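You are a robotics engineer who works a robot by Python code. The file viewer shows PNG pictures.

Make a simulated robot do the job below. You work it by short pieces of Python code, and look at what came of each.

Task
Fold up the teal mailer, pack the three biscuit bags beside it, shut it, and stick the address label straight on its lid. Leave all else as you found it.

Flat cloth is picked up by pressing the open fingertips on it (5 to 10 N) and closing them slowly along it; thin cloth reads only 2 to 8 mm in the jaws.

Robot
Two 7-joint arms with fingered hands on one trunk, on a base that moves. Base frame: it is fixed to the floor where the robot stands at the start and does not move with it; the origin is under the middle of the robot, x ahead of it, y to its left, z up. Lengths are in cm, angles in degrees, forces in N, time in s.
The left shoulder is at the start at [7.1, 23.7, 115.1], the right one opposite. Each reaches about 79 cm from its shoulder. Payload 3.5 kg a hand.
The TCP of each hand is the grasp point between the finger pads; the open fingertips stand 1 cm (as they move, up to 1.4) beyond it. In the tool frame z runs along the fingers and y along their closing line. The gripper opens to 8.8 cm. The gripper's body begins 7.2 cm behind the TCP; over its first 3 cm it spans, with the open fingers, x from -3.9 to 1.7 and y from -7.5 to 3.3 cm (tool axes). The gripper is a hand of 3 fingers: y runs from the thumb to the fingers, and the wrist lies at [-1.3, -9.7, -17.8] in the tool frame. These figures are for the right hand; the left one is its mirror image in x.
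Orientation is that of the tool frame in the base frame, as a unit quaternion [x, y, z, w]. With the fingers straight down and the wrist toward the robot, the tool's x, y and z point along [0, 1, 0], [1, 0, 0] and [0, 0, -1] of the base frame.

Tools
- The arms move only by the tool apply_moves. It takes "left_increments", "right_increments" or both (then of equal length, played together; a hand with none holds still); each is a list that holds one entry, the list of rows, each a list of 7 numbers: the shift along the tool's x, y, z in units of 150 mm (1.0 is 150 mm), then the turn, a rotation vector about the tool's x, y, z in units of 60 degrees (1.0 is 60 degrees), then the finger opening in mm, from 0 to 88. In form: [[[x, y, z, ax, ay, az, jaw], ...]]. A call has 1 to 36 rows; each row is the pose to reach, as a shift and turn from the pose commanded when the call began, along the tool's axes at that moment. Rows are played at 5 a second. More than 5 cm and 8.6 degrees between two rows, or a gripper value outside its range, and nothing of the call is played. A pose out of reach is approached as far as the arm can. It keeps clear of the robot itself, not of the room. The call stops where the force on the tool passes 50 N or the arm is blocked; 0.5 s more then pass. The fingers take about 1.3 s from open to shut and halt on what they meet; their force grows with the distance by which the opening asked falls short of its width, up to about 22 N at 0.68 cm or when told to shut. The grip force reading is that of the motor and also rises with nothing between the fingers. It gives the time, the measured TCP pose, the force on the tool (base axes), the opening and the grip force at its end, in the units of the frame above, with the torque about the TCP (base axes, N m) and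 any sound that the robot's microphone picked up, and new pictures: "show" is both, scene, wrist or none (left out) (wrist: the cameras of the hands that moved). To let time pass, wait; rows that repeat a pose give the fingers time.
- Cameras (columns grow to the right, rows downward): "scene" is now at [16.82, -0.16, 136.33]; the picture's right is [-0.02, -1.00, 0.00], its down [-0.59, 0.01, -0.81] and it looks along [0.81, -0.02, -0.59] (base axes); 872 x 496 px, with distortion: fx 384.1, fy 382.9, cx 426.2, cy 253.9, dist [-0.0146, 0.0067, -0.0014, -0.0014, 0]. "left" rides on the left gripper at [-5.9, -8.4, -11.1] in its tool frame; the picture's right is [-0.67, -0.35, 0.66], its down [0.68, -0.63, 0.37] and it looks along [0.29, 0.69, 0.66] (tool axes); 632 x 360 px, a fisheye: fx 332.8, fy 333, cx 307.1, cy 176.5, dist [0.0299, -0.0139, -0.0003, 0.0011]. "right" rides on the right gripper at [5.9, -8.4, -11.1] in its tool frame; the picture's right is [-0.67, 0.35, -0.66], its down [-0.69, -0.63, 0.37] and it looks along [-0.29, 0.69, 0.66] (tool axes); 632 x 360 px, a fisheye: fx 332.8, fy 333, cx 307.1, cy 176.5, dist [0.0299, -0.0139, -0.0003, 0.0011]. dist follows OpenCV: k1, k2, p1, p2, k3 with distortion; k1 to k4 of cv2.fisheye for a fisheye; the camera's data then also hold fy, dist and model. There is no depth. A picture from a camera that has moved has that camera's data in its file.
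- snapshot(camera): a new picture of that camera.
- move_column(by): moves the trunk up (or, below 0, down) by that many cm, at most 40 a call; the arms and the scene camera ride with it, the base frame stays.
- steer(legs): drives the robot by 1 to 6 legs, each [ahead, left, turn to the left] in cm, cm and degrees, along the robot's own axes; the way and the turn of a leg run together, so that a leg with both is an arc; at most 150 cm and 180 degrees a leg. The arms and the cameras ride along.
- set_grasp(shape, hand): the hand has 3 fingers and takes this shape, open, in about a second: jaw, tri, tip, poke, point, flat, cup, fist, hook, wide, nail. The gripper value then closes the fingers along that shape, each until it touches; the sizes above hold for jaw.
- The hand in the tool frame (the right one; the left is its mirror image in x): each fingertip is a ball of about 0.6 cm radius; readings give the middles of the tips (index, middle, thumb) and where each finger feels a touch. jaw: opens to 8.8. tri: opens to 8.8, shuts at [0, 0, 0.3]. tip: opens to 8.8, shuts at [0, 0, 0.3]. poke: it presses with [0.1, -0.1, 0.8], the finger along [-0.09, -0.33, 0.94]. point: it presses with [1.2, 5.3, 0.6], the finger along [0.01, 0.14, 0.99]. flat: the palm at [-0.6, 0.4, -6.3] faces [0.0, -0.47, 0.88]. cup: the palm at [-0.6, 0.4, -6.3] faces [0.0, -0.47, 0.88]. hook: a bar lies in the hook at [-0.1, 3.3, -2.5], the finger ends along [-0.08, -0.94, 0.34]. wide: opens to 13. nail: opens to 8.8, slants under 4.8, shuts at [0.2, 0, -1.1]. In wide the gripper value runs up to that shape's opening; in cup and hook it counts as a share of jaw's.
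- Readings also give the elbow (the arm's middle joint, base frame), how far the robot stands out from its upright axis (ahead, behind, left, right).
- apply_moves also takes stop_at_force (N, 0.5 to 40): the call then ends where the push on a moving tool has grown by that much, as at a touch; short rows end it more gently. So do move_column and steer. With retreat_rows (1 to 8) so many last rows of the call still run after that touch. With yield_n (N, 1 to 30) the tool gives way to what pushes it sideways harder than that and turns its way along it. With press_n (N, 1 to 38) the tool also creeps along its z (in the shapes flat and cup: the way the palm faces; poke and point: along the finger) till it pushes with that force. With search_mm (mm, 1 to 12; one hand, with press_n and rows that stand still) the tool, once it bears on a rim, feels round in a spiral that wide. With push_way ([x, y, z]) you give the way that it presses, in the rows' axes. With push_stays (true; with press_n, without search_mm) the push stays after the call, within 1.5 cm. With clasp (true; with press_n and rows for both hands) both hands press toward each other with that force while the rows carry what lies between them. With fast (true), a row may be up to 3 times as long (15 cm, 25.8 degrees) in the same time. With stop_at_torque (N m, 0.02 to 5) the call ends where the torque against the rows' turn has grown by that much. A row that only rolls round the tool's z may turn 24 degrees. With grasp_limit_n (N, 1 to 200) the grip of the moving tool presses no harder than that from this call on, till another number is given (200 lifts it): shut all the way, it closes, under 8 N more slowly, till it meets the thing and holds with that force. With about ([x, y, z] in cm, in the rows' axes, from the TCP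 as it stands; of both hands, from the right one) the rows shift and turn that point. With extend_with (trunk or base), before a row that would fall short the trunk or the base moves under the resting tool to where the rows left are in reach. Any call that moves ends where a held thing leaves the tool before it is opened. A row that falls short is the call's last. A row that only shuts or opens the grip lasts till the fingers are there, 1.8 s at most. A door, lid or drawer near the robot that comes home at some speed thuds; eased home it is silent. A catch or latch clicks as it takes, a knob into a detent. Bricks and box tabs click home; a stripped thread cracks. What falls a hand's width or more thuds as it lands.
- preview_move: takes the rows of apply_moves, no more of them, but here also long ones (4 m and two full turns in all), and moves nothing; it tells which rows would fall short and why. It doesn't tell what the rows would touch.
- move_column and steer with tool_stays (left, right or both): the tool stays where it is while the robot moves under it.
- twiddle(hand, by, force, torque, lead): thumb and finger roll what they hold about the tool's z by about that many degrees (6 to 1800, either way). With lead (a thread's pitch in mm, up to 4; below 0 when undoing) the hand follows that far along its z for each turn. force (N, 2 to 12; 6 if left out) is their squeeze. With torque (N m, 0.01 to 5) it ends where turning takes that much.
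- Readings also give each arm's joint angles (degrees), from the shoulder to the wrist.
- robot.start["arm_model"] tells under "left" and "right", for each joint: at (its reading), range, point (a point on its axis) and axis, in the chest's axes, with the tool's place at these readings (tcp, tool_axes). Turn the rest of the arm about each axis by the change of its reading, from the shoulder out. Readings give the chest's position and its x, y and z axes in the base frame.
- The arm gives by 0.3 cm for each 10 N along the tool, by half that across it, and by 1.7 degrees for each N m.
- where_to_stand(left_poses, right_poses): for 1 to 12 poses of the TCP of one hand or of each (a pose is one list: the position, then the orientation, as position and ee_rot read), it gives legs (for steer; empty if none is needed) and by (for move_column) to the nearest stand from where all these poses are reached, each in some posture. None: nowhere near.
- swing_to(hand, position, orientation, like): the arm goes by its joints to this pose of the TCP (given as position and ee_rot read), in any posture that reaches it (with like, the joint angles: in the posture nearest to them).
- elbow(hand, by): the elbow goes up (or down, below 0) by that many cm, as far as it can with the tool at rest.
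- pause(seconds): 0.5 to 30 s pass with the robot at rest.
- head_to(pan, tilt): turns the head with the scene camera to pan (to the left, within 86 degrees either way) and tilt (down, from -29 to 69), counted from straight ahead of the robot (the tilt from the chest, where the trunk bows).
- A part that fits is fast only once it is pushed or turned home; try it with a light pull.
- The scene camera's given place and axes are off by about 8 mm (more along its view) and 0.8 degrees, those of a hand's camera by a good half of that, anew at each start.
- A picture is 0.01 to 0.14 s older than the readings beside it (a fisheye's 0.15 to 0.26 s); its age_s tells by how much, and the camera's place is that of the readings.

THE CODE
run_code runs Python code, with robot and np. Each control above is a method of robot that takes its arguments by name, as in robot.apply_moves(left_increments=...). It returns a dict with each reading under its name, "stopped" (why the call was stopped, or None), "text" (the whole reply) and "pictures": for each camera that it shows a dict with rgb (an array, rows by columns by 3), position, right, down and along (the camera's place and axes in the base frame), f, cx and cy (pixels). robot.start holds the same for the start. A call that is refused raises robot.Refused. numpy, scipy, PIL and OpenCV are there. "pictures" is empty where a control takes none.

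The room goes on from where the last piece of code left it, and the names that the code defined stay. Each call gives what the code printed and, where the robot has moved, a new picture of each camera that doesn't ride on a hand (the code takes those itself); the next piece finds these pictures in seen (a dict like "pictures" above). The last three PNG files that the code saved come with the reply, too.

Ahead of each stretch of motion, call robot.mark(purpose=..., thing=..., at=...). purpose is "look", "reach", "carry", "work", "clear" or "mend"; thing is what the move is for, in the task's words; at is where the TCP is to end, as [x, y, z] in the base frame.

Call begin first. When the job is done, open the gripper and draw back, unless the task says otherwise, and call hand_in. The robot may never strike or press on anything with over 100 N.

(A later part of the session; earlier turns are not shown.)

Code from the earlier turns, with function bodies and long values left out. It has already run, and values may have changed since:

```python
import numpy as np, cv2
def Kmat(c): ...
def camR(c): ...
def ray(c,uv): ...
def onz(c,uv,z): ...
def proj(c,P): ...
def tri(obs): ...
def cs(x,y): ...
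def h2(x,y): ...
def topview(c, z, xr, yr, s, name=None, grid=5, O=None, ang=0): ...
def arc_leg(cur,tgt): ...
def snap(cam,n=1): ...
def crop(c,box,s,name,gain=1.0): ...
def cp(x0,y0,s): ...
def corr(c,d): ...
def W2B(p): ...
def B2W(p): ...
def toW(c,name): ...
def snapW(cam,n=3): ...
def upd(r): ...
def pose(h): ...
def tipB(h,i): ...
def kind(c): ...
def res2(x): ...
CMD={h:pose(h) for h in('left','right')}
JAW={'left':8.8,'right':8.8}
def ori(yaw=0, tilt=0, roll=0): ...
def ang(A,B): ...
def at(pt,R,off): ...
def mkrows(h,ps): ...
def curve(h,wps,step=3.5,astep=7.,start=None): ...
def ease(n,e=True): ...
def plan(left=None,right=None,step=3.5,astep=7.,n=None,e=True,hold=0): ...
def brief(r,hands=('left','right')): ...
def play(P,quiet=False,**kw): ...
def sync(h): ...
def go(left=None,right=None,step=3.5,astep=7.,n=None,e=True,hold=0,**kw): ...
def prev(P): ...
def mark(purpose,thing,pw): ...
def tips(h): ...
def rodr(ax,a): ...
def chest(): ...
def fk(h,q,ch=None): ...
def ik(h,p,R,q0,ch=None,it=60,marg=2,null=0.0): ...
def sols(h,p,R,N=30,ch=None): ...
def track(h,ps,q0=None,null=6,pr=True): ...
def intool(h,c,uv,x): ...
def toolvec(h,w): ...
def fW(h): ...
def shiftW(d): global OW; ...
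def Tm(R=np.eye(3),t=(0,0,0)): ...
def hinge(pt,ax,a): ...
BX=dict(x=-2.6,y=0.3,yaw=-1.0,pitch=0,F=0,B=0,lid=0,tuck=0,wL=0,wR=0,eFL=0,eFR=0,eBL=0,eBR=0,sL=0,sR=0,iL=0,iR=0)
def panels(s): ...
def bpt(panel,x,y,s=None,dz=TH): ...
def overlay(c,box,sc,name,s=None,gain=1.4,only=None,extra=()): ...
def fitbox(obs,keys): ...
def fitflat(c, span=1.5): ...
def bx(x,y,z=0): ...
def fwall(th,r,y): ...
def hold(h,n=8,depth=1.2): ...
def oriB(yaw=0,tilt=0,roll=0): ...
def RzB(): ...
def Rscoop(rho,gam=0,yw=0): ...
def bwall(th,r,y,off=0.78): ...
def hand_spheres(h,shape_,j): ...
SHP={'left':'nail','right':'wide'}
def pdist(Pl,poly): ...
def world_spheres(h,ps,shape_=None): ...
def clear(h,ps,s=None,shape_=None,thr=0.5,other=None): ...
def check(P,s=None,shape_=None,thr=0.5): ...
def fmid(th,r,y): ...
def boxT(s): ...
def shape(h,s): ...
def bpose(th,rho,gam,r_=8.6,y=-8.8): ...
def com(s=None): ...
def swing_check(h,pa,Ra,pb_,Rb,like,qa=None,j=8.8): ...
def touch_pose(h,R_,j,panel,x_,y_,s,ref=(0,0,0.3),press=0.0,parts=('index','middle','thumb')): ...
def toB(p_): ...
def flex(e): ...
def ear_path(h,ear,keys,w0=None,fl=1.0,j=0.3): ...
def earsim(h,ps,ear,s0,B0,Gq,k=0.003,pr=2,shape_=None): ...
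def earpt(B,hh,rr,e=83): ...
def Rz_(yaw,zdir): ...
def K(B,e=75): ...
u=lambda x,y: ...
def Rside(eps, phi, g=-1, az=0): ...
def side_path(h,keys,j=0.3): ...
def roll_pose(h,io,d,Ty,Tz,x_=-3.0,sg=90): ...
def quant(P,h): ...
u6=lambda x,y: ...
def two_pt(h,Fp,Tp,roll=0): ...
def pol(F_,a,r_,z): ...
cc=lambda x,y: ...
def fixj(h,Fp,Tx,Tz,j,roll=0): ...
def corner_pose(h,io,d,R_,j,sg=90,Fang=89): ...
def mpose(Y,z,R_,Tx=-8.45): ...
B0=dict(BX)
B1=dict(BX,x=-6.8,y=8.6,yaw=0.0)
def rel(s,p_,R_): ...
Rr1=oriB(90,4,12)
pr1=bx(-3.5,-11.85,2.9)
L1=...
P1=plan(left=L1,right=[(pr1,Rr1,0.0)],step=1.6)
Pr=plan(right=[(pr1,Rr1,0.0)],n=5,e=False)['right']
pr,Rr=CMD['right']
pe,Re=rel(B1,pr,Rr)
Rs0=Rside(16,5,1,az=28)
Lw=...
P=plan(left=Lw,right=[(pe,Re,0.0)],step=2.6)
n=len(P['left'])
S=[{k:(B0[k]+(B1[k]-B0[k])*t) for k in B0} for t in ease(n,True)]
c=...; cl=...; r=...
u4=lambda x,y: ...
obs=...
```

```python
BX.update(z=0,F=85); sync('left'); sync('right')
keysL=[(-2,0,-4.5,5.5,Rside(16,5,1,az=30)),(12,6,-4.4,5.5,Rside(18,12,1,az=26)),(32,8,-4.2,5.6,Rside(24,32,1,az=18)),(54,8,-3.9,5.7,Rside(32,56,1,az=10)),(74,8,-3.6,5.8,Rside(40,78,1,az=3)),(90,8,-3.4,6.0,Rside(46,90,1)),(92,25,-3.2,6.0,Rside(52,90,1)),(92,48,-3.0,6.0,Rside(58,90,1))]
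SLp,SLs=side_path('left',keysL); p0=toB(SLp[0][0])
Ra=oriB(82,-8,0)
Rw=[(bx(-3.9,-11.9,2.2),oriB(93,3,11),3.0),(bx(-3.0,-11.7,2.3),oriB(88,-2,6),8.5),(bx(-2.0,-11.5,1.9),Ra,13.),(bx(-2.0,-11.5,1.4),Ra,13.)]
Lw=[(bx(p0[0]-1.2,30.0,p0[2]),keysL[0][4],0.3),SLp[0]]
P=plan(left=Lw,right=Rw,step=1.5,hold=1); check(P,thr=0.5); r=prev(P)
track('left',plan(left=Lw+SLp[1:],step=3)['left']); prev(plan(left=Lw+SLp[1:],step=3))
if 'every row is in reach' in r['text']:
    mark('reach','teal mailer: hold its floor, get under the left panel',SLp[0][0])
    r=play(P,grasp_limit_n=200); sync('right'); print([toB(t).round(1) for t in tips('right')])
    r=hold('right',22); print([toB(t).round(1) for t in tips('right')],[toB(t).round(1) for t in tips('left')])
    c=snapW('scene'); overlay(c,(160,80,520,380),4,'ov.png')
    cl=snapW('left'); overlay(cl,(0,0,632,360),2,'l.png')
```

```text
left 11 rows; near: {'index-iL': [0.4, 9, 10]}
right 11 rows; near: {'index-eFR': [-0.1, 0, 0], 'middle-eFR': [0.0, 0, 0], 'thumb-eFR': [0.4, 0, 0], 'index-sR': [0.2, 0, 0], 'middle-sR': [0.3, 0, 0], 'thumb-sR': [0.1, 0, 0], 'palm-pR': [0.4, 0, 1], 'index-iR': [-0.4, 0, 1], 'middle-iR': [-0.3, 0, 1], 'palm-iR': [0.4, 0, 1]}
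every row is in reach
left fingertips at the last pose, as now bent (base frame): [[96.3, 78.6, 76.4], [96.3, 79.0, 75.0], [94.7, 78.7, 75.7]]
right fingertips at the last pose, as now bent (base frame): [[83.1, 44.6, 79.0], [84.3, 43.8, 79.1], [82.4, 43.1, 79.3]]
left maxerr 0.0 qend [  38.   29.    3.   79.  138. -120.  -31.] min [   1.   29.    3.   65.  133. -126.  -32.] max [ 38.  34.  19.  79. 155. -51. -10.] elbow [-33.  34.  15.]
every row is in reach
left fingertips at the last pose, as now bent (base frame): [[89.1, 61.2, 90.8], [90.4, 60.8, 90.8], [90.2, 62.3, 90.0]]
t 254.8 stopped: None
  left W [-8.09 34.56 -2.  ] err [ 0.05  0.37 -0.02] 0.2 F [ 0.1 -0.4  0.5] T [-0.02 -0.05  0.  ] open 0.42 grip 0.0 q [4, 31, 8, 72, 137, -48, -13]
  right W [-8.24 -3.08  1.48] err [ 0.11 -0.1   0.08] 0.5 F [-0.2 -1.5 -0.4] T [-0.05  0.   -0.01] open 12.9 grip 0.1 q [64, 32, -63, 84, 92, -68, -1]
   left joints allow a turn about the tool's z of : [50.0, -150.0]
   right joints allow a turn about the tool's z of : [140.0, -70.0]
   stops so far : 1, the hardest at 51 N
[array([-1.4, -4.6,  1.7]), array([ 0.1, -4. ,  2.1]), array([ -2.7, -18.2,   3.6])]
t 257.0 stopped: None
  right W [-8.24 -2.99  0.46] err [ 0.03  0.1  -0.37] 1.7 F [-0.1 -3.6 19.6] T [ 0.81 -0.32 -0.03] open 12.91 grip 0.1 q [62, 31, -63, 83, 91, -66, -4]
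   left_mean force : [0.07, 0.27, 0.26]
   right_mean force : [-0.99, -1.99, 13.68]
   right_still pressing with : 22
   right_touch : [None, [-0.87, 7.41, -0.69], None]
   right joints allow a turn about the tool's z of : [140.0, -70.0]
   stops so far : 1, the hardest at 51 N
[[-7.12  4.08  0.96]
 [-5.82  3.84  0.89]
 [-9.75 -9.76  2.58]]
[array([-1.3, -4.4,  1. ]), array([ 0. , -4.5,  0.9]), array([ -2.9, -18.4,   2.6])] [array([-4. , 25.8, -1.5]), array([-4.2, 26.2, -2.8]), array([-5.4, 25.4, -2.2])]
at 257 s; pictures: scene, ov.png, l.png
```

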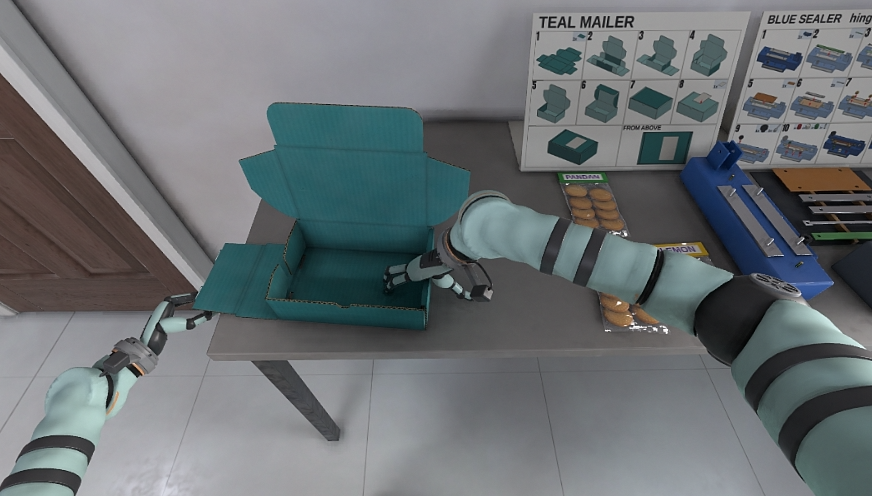

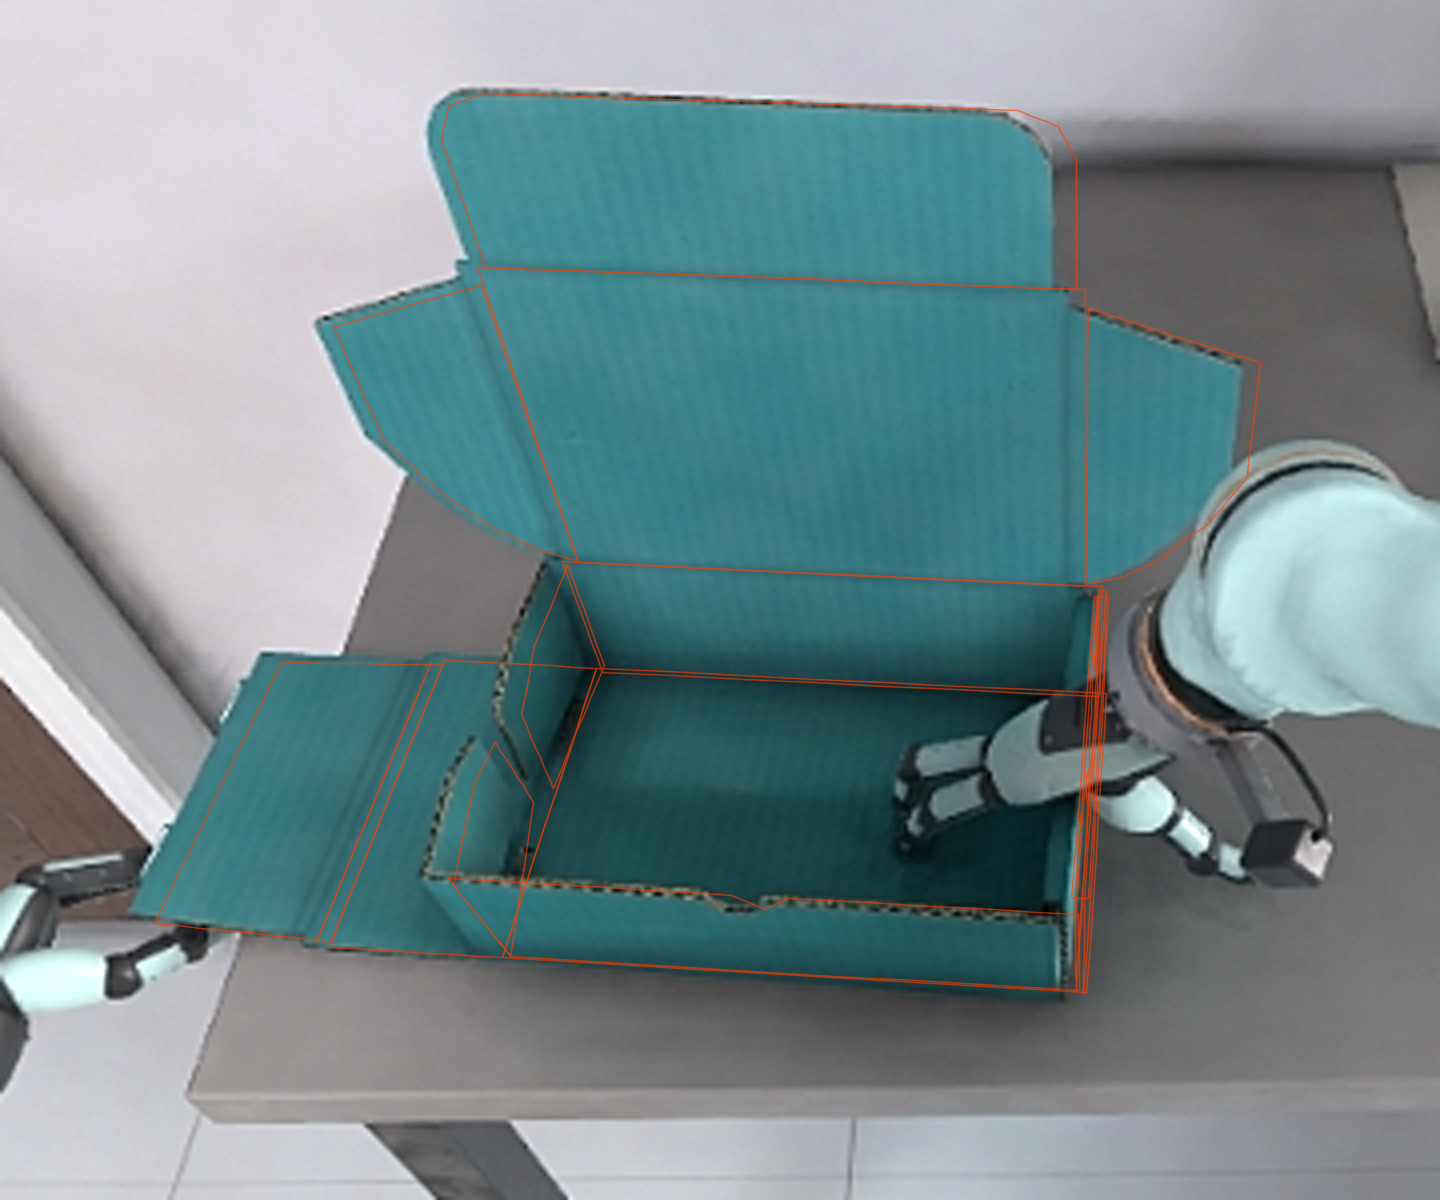

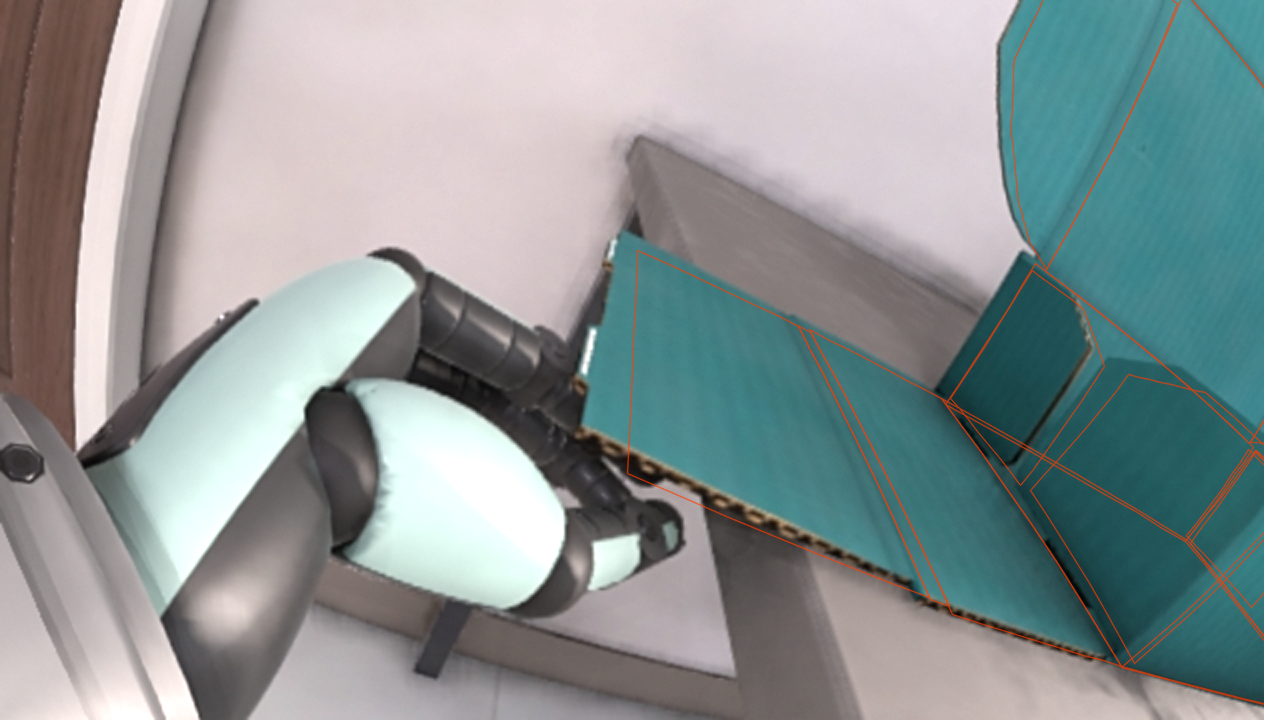

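```python
u4=lambda x,y:(160+(x+.5)/4-.5,80+(y+.5)/4-.5)
obs=[(c,u4(131,912),'iL',-7.05,27),(c,u4(260,653),'iL',7.05,27),(c,u4(304,941),'sL',-7.65,19.3),(c,u4(428,875),'F',-15,11.7),(c,u4(763,899),'F',-15,-1.05),(c,u4(1058,919),'F',-15,-11.7),(c,u4(316,321),'wL',27.1,17.3),(c,u4(1241,364),'wR',27.1,-17.3),(c,u4(546,560),'B',15,11.7)]
fitbox(obs,['x','y','yaw','B','F']); BX['x']-=0.1; sync('left')
keysL=[(2,0,-4.4,5.3,Rside(16,6,1,az=29)),(12,6,-4.4,5.5,Rside(18,12,1,az=26)),(32,8,-4.2,5.6,Rside(24,32,1,az=18)),(54,8,-3.9,5.7,Rside(32,56,1,az=10)),(74,8,-3.6,5.8,Rside(40,78,1,az=3)),(90,8,-3.4,6.0,Rside(46,90,1)),(92,25,-3.2,6.0,Rside(52,90,1)),(92,48,-3.0,6.0,Rside(58,90,1))]
SLp,SLs=side_path('left',keysL); P=plan(left=SLp,step=2.0); r=prev(P)
if 'every row is in reach' in r['text']:
    mark('work','teal mailer: raise the left side wall',SLp[-1][0])
    r=play(plan(left=SLp[:5],step=2.0)); brief(r,['right'])
    c=snapW('scene'); overlay(c,(160,80,520,380),4,'ov.png',SLs[4])
    cr=snapW('right'); overlay(cr,(0,0,632,360),2,'r.png',SLs[4])
```

```text
{'x': np.float64(-5.44), 'y': np.float64(9.17), 'yaw': np.float64(-5.07), 'B': np.float64(87.59), 'F': np.float64(84.63)} res [ 1.2  0.9  2.   0.8  1.1  0.1 -1.1  0.1 -0.2 -0.1 -1.5 -0.3  0.1  0.1
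 -0.4  0.1  0.  -0.5]
every row is in reach
left fingertips at the last pose, as now bent (base frame): [[89.4, 61.8, 90.8], [90.7, 61.3, 90.7], [90.5, 62.8, 90.0]]
t 261.3 stopped: None
  left W [-7.57 25.8  13.47] err [ 0.12 -0.06 -0.02] 0.3 F [0.1 1.8 0.5] T [-0.   -0.02 -0.04] open 0.33 grip 0.1 q [32, 39, 5, 65, 159, -116, -36]
   left_touch : [[-0.88, 0.93, 0.95], None, None]
   right_still pressing with : 22
   right_touch : [None, [-0.78, 7.62, -0.6], None]
   left joints allow a turn about the tool's z of : [10.0, -210.0]
   stops so far : 1, the hardest at 51 N
t 261.3 stopped: None
  right W [-8.16 -2.74  0.46] err [0.08 0.22 0.58] 0.6 F [ 0.7 -1.1 20.6] T [ 1.09 -0.37 -0.02] open 12.91 grip 0.1 q [62, 31, -63, 83, 90, -66, -4]
   left_touch : [[-0.88, 0.93, 0.95], None, None]
   right_still pressing with : 22
   right_touch : [None, [-0.78, 7.62, -0.6], None]
   left joints allow a turn about the tool's z of : [10.0, -210.0]
   stops so far : 1, the hardest at 51 N
at 261 s; pictures: scene, ov.png, r.png
```

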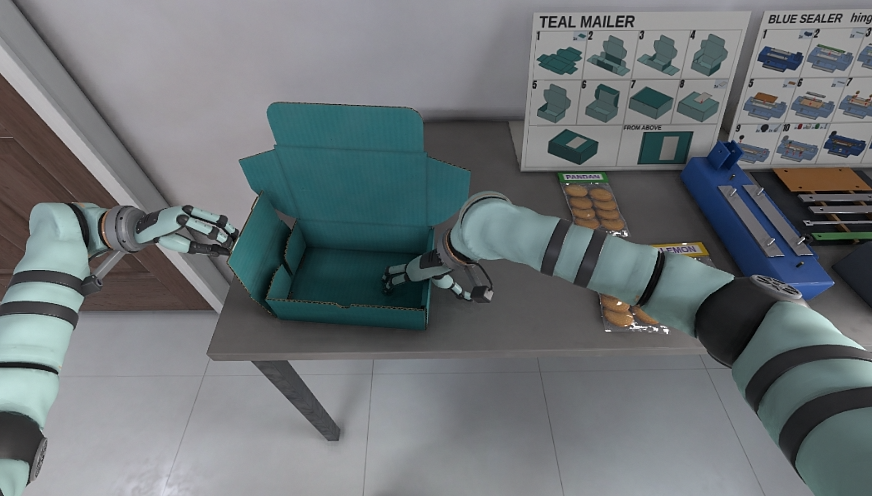

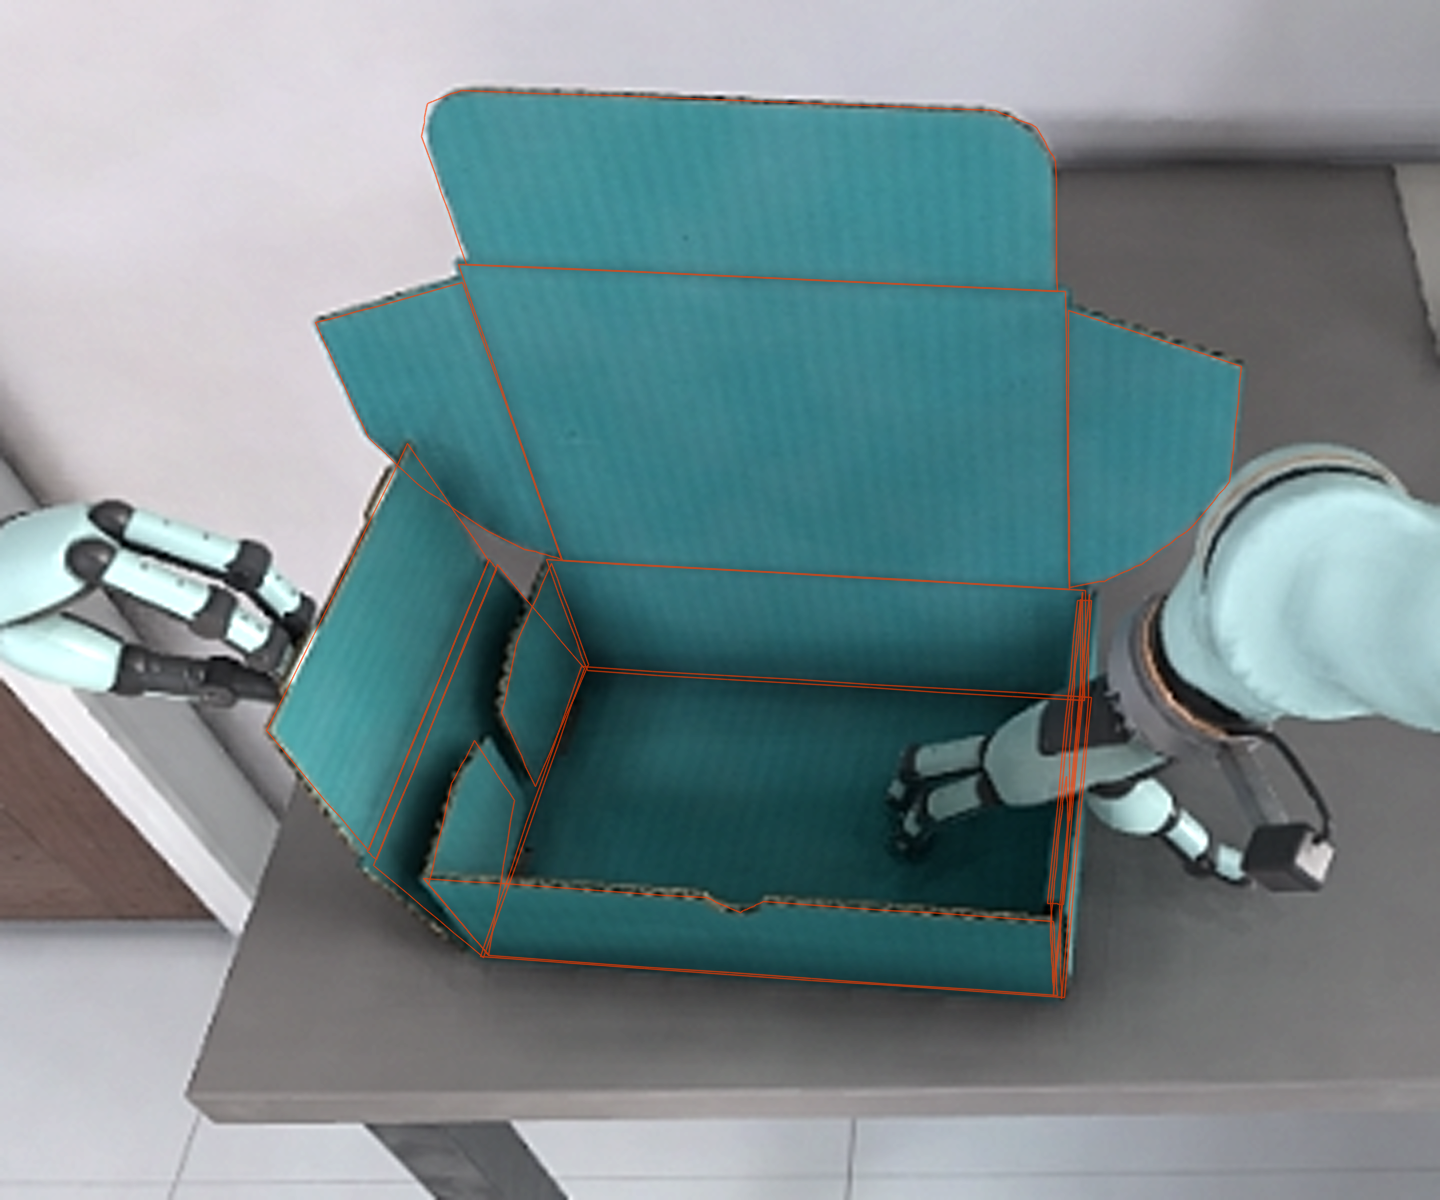

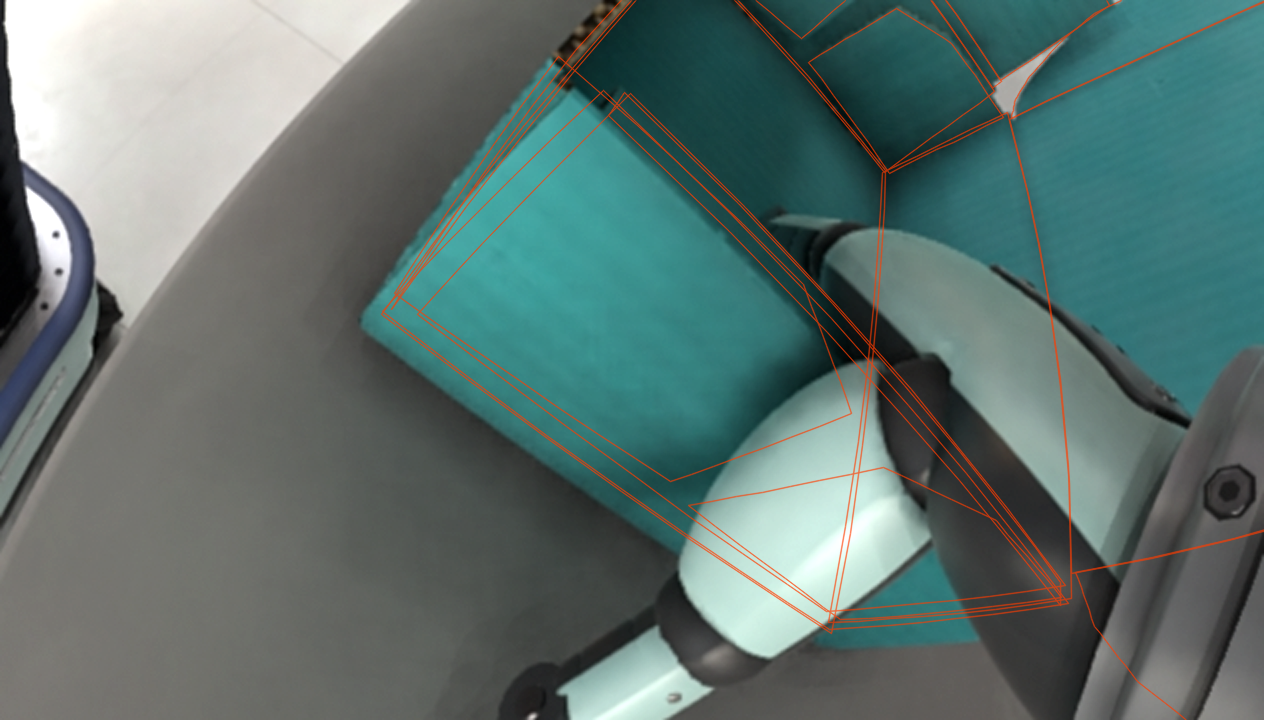

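```python
def rollfix(h,io,d,R_,j,x_=-3.0,sg=90):
    n_='R' if h=='right' else 'L'; g=-1 if h=='right' else 1; s=dict(BX); s['s'+n_]=sg; s['i'+n_]=io
    return touch_pose(h,R_,j,'i'+n_,x_,g*(19.9+d),s,ref=(0.2*g,j/2+0.6,0.3),parts=('index','middle')),s
BX.update(eFL=90,eBL=90); J=5.4
for sgn in (-1,1):
    x1=-3.5 if sgn<0 else 1.5
    keys=[(54,4.9,oriB(-90,34),-3.0),(70,4.5,oriB(-90,29),-3.0),(90,4.5,oriB(-90,26),-3.0),(110,4.55,oriB(-90,26),-3.0),(125,4.75,oriB(-90,25),-3.0),(141,4.8,oriB(-90,16,sgn*6),(-3+x1)/2),(157,4.7,oriB(-90,8,sgn*14),x1)]
    RL=[rollfix('left',io,d,R_,J,x_) for io,d,R_,x_ in keys]
    if sgn<0:
        for w,s_ in RL:
            n,C,r_=world_spheres('left',w); ii=[[i for i,k in enumerate(n) if k==f][-1] for f in('index','thumb')]
            print(s_['iL'],[toB(C[i]).round(1).tolist() for i in ii],{f'{a}-{b}':v for (a,b),v in clear('left',w,s_,thr=0.5,other=(*CMD['right'],13.)).items()})
    fin=[(bx(x1,11.8,3.2),oriB(-90,7,sgn*24),0.),(bx(x1,11.8,1.5),oriB(-90,3,sgn*24),0.)]
    P=plan(left=SLp[5:]+[w for w,_ in RL]+fin,step=1.5); track('left',P['left']); prev(P); print({f'{a}-{b}':v for (a,b),v in clear('left',fin[-1],dict(BX,sL=90,iL=180),thr=1.5).items() if b in('wL','lid','B','F')})
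```

```text
54 [[-3.7, 8.3, 11.5], [-3.2, 13.8, 7.9]] {'index-iL': 0.1, 'middle-iL': -0.0}
70 [[-3.7, 7.7, 10.2], [-3.2, 13.5, 7.1]] {'index-iL': 0.1, 'middle-iL': -0.0}
90 [[-3.7, 7.1, 8.7], [-3.2, 13.1, 5.9]] {'thumb-sL': 0.3, 'index-iL': 0.1, 'middle-iL': -0.0}
110 [[-3.7, 7.0, 7.0], [-3.2, 13.0, 4.2]] {'thumb-eFL': 0.5, 'thumb-sL': 0.2, 'index-iL': 0.0, 'middle-iL': -0.0}
125 [[-3.7, 7.2, 5.7], [-3.2, 13.2, 3.0]] {'thumb-sL': 0.4, 'index-iL': 0.0, 'middle-iL': -0.0}
141 [[-3.9, 7.9, 4.5], [-3.4, 14.2, 2.8]] {'index-iL': 0.1, 'middle-iL': -0.0}
157 [[-4.2, 8.9, 3.8], [-3.6, 15.4, 2.8]] {'index-iL': 0.1, 'middle-iL': -0.0}
left maxerr 0.0 qend [  54.   33.  -25.   45.  134. -130.  -30.] min [  34.   32.  -25.   45.  131. -132.  -46.] max [  54.   38.    5.   77.  160. -117.  -29.] elbow [-27.  33.  22.]
every row is in reach
left fingertips at the last pose, as now bent (base frame): [[90.6, 65.9, 79.3], [91.8, 65.5, 78.8], [91.8, 67.1, 79.1]]
{'wrist-wL': 1.5}
left maxerr 0.0 qend [ 31.  26.   0.  82.  96. -98. -65.] min [  31.   26.   -3.   64.   96. -124.  -65.] max [ 38.  38.   5.  83. 160. -98. -35.] elbow [-36.  34.  13.]
every row is in reach
left fingertips at the last pose, as now bent (base frame): [[95.4, 63.8, 78.9], [96.6, 63.4, 79.5], [96.5, 65.0, 79.2]]
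{}
at 261 s; pictures: scene
```

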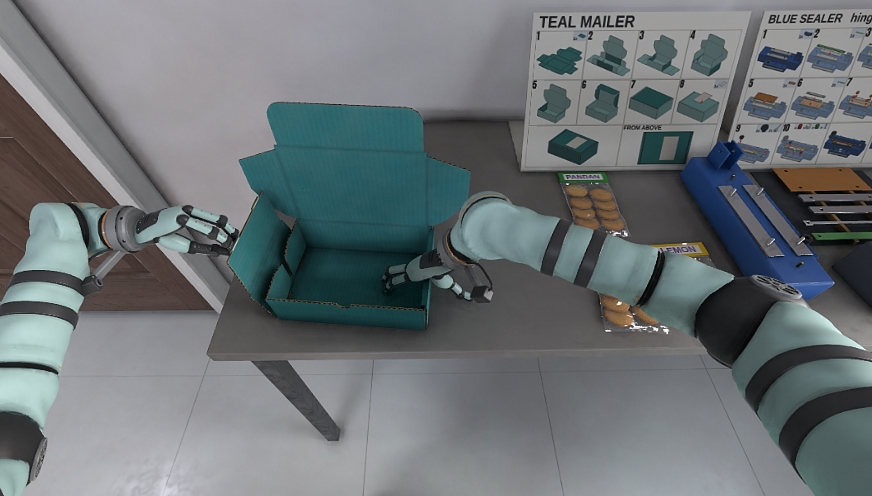

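```python
x1=-3.7
keys=[(56,4.9,oriB(-90,34),-3.0),(70,4.5,oriB(-90,29),-3.0),(90,4.5,oriB(-90,26),-3.0),(110,4.55,oriB(-90,26),-3.0),(125,4.75,oriB(-90,25),-3.0),(141,4.8,oriB(-90,16,-6),-3.3),(157,4.7,oriB(-90,8,-14),x1)]
RL=[rollfix('left',io,d,R_,J,x_) for io,d,R_,x_ in keys]
mark('work','teal mailer: roll the left inner wall over',RL[-1][0][0])
r=play(plan(left=SLp[5:],step=1.5),stop_at_force=10)
if not r['stopped']:
    P=plan(left=[RL[0][0]],n=5,e=False); P['left']=[(p_,R_,j_) for (p_,R_,_),j_ in zip(P['left'],(1.6,2.9,4.2,J,J))]
    r=play(P); print([toB(t).round(1) for t in tips('left')])
c=snapW('scene'); overlay(c,(200,150,460,350),5,'ov.png',RL[0][1])
cl=snapW('left'); overlay(cl,(0,0,632,360),2,'l.png',RL[0][1])
```

```text
t 265.6 stopped: None
  left W [-7.7  16.99 12.75] err [0.15 0.01 0.05] 0.3 F [-0.2  1.5  0.9] T [-0.03 -0.01  0.01] open 0.41 grip 0.0 q [38, 34, -4, 78, 142, -114, -36]
   left_touch : [[-0.91, 0.93, 1.06], None, None]
   right_still pressing with : 22
   right_touch : [None, [-0.87, 7.41, -0.62], None]
   left joints allow a turn about the tool's z of : [30.0, -160.0]
   stops so far : 1, the hardest at 51 N
t 267.0 stopped: None
  left W [-7.61 20.21  9.71] err [ 0.15 -0.17  0.01] 0.2 F [0.6 1.1 1.8] T [-0.11 -0.01 -0.01] open 5.37 grip 0.0 q [37, 35, -2, 70, 146, -118, -42]
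   left_touch : [[-0.78, 3.62, 1.01], [0.67, 3.43, 1.02], None]
   right_still pressing with : 22
   right_touch : [None, [-0.77, 7.46, -0.6], None]
   left joints allow a turn about the tool's z of : [30.0, -170.0]
   stops so far : 1, the hardest at 51 N
[array([-3.6,  7.9, 11.4]), array([-2.1,  7.7, 11.4]), array([-3. , 13.5,  7.6])]
at 267 s; pictures: scene, ov.png, l.png
```

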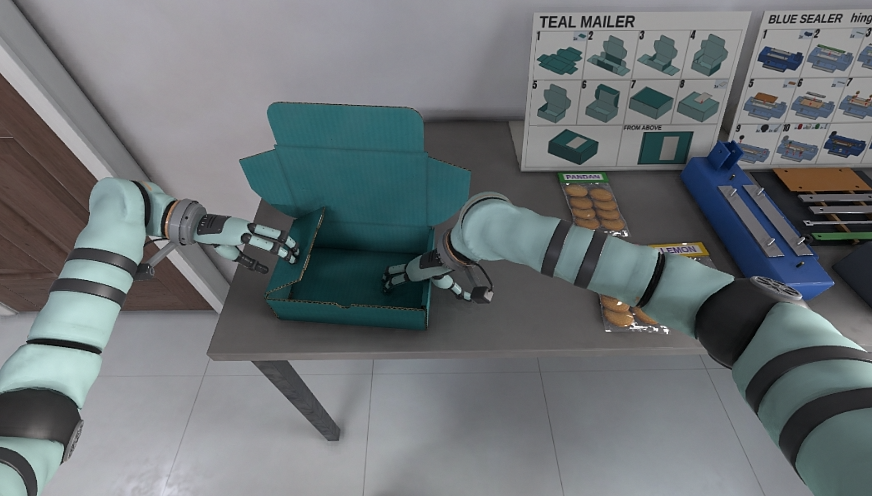

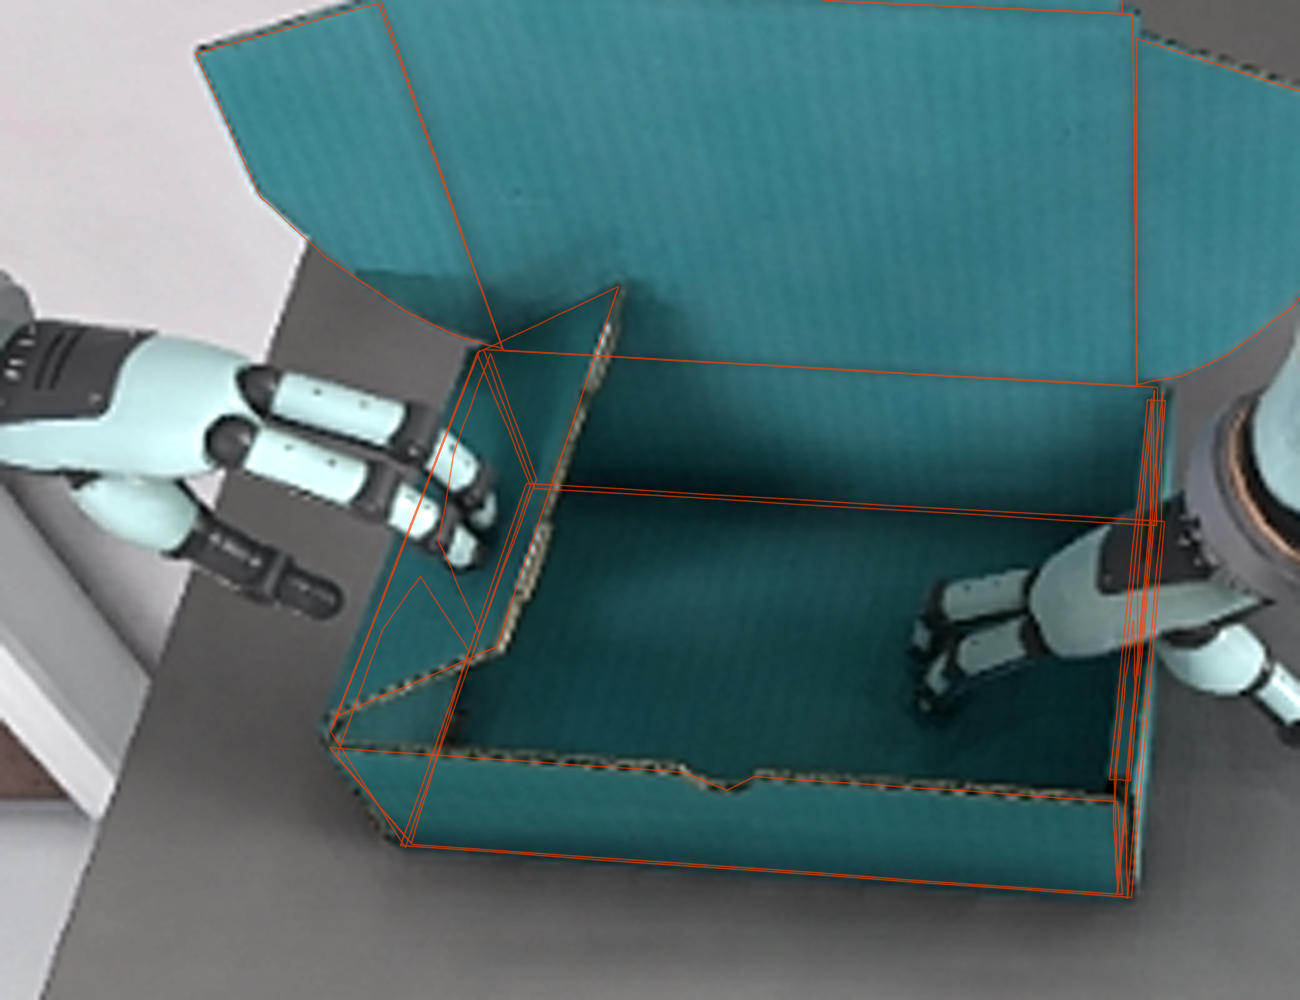

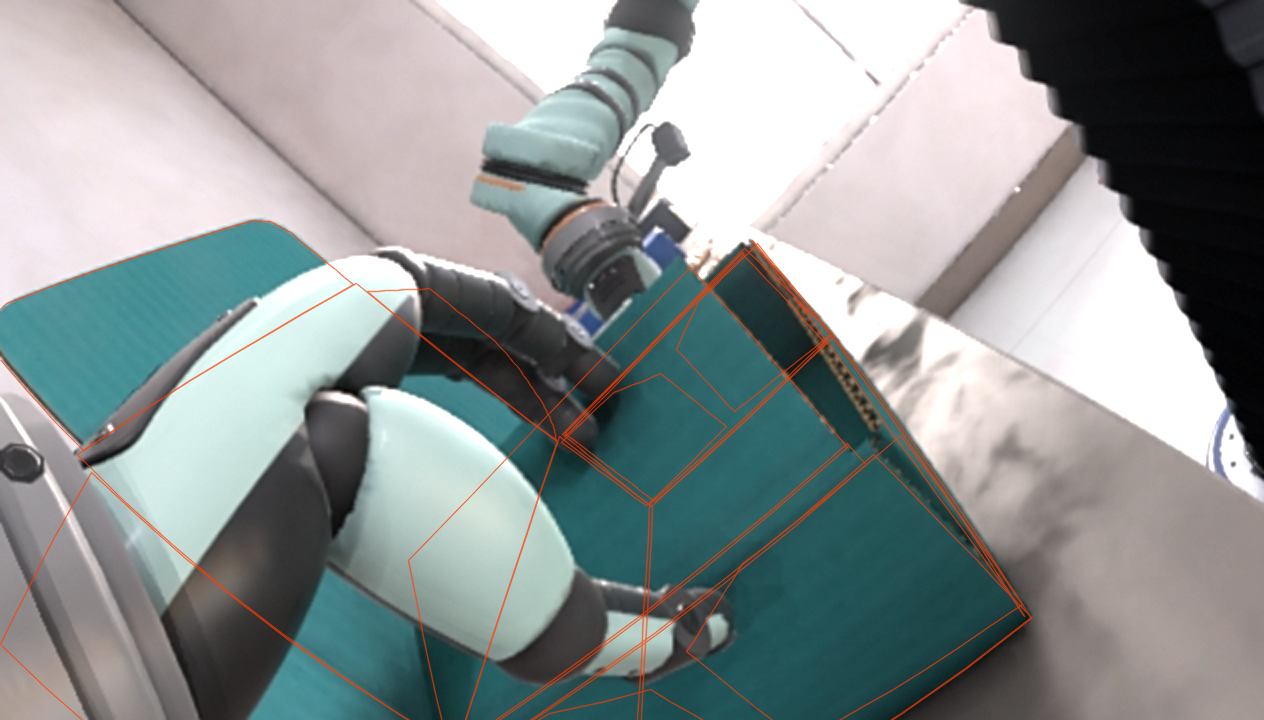

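```python
import inspect
print(BX)
for h in ('left','right'):
    print(h, pose(h)[0].round(2), toB(pose(h)[0]).round(2), JAW[h], SHP[h])
print(len(RL))
for w,i in RL: print(toB(w[0]).round(2), w[2], i)
c=snapW('scene'); crop(c,(250,150,620,450),3,'a.png')
```

```text
{'x': np.float64(-5.539646185729562), 'y': np.float64(9.167737691767087), 'yaw': np.float64(-5.071792250546373), 'pitch': 0, 'F': np.float64(84.63162537616502), 'B': np.float64(87.59137468794059), 'lid': 0, 'tuck': 0, 'wL': 0, 'wR': np.float64(-0.4512651488696754), 'eFL': 90, 'eFR': 90, 'eBL': 90, 'eBR': 90, 'sL': 0, 'sR': 90, 'iL': 0, 'iR': 180, 'pb': 0, 'roll': 0, 'z': 0, 'piv': -7.65}
left [-7.61 20.21  9.71] [-3.04 10.81  9.71] 5.4 wide
right [-8.24 -2.68  0.36] [ -1.64 -12.04   0.36] 13.0 wide
7
[-3.2  10.97  9.7 ] 5.4 {'x': np.float64(-5.539646185729562), 'y': np.float64(9.167737691767087), 'yaw': np.float64(-5.071792250546373), 'pitch': 0, 'F': np.float64(84.63162537616502), 'B': np.float64(87.59137468794059), 'lid': 0, 'tuck': 0, 'wL': 0, 'wR': np.float64(-0.4512651488696754), 'eFL': 90, 'eFR': 90, 'eBL': 90, 'eBR': 90, 'sL': 90, 'sR': 90, 'iL': 56, 'iR': 180, 'pb': 0, 'roll': 0, 'z': 0, 'piv': -7.65}
[-3.2  10.71  8.8 ] 5.4 {'x': np.float64(-5.539646185729562), 'y': np.float64(9.167737691767087), 'yaw': np.float64(-5.071792250546373), 'pitch': 0, 'F': np.float64(84.63162537616502), 'B': np.float64(87.59137468794059), 'lid': 0, 'tuck': 0, 'wL': 0, 'wR': np.float64(-0.4512651488696754), 'eFL': 90, 'eFR': 90, 'eBL': 90, 'eBR': 90, 'sL': 90, 'sR': 90, 'iL': 70, 'iR': 180, 'pb': 0, 'roll': 0, 'z': 0, 'piv': -7.65}
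[-3.2  10.17  7.4 ] 5.4 {'x': np.float64(-5.539646185729562), 'y': np.float64(9.167737691767087), 'yaw': np.float64(-5.071792250546373), 'pitch': 0, 'F': np.float64(84.63162537616502), 'B': np.float64(87.59137468794059), 'lid': 0, 'tuck': 0, 'wL': 0, 'wR': np.float64(-0.4512651488696754), 'eFL': 90, 'eFR': 90, 'eBL': 90, 'eBR': 90, 'sL': 90, 'sR': 90, 'iL': 90, 'iR': 180, 'pb': 0, 'roll': 0, 'z': 0, 'piv': -7.65}
[-3.2  10.08  5.72] 5.4 {'x': np.float64(-5.539646185729562), 'y': np.float64(9.167737691767087), 'yaw': np.float64(-5.071792250546373), 'pitch': 0, 'F': np.float64(84.63162537616502), 'B': np.float64(87.59137468794059), 'lid': 0, 'tuck': 0, 'wL': 0, 'wR': np.float64(-0.4512651488696754), 'eFL': 90, 'eFR': 90, 'eBL': 90, 'eBR': 90, 'sL': 90, 'sR': 90, 'iL': 110, 'iR': 180, 'pb': 0, 'roll': 0, 'z': 0, 'piv': -7.65}
[-3.2  10.28  4.45] 5.4 {'x': np.float64(-5.539646185729562), 'y': np.float64(9.167737691767087), 'yaw': np.float64(-5.071792250546373), 'pitch': 0, 'F': np.float64(84.63162537616502), 'B': np.float64(87.59137468794059), 'lid': 0, 'tuck': 0, 'wL': 0, 'wR': np.float64(-0.4512651488696754), 'eFL': 90, 'eFR': 90, 'eBL': 90, 'eBR': 90, 'sL': 90, 'sR': 90, 'iL': 125, 'iR': 180, 'pb': 0, 'roll': 0, 'z': 0, 'piv': -7.65}
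[-3.47 11.07  3.78] 5.4 {'x': np.float64(-5.539646185729562), 'y': np.float64(9.167737691767087), 'yaw': np.float64(-5.071792250546373), 'pitch': 0, 'F': np.float64(84.63162537616502), 'B': np.float64(87.59137468794059), 'lid': 0, 'tuck': 0, 'wL': 0, 'wR': np.float64(-0.4512651488696754), 'eFL': 90, 'eFR': 90, 'eBL': 90, 'eBR': 90, 'sL': 90, 'sR': 90, 'iL': 141, 'iR': 180, 'pb': 0, 'roll': 0, 'z': 0, 'piv': -7.65}
[-3.82 12.18  3.4 ] 5.4 {'x': np.float64(-5.539646185729562), 'y': np.float64(9.167737691767087), 'yaw': np.float64(-5.071792250546373), 'pitch': 0, 'F': np.float64(84.63162537616502), 'B': np.float64(87.59137468794059), 'lid': 0, 'tuck': 0, 'wL': 0, 'wR': np.float64(-0.4512651488696754), 'eFL': 90, 'eFR': 90, 'eBL': 90, 'eBR': 90, 'sL': 90, 'sR': 90, 'iL': 157, 'iR': 180, 'pb': 0, 'roll': 0, 'z': 0, 'piv': -7.65}
at 267 s; pictures: a.png
```

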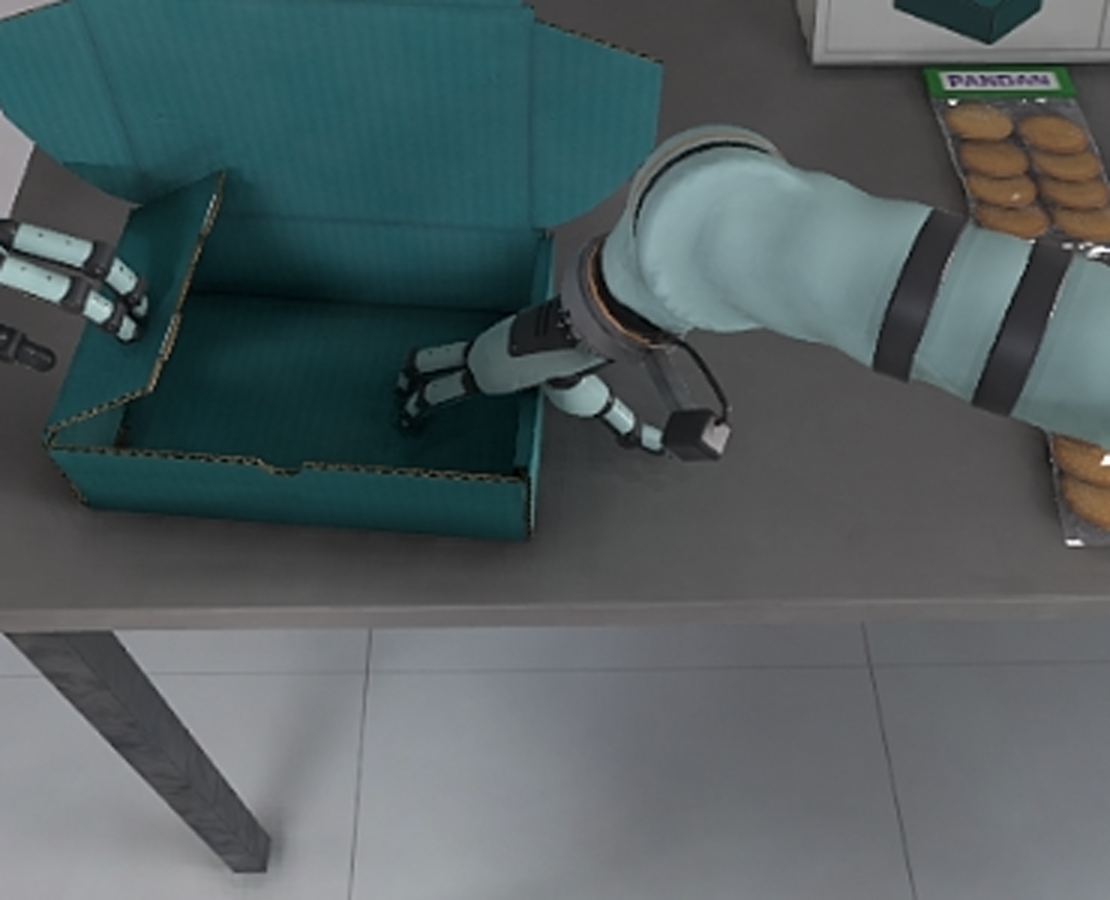

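```python
BX['sL']=90; BX['iL']=56
P=plan(left=[w for w,_ in RL[1:]],step=0.9,astep=5)
r=prev(P); print(r['text'][:300])
if 'every row is in reach' in r['text']:
    mark('work','left inner wall of the teal mailer',RL[-1][0][0])
    r=play(P,stop_at_force=14)
    print(toB(pose('left')[0]).round(2), [toB(t).round(2) for t in tips('left')])
c=snapW('scene'); crop(c,(230,150,560,380),3,'a.png')
c2=snapW('left'); crop(c2,(0,0,632,360),2,'b.png')
```

```text
every row is in reach
left fingertips at the last pose, as now bent (base frame): [[89.4, 64.0, 81.6], [90.6, 63.2, 81.3], [92.7, 70.0, 80.7]]
every row is in reach
left fingertips at the last pose, as now bent (base frame): [[89.4, 64.0, 81.6], [90.6, 63.2, 81.3], [92.7, 70.0, 80.7]]
t 270.6 stopped: None
  left W [-7.96 21.44  3.41] err [ 0.31 -0.2   0.01] 0.5 F [ 1.  -2.8  0.2] T [-0.04  0.01  0.05] open 5.36 grip 0.0 q [45, 36, -17, 63, 132, -124, -32]
   left_touch : [[-0.55, 2.77, 0.46], [1.08, 2.93, 0.47], None]
   right_still pressing with : 22
   right_touch : [None, [-0.83, 7.53, -0.6], None]
   left joints allow a turn about the tool's z of : [40.0, -150.0]
   stops so far : 1, the hardest at 51 N
[-3.5  12.01  3.41] [array([-4.06,  8.67,  3.56]), array([-2.62,  8.61,  3.38]), array([-3.55, 15.35,  2.73])]
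at 271 s; pictures: scene, a.png, b.png
```

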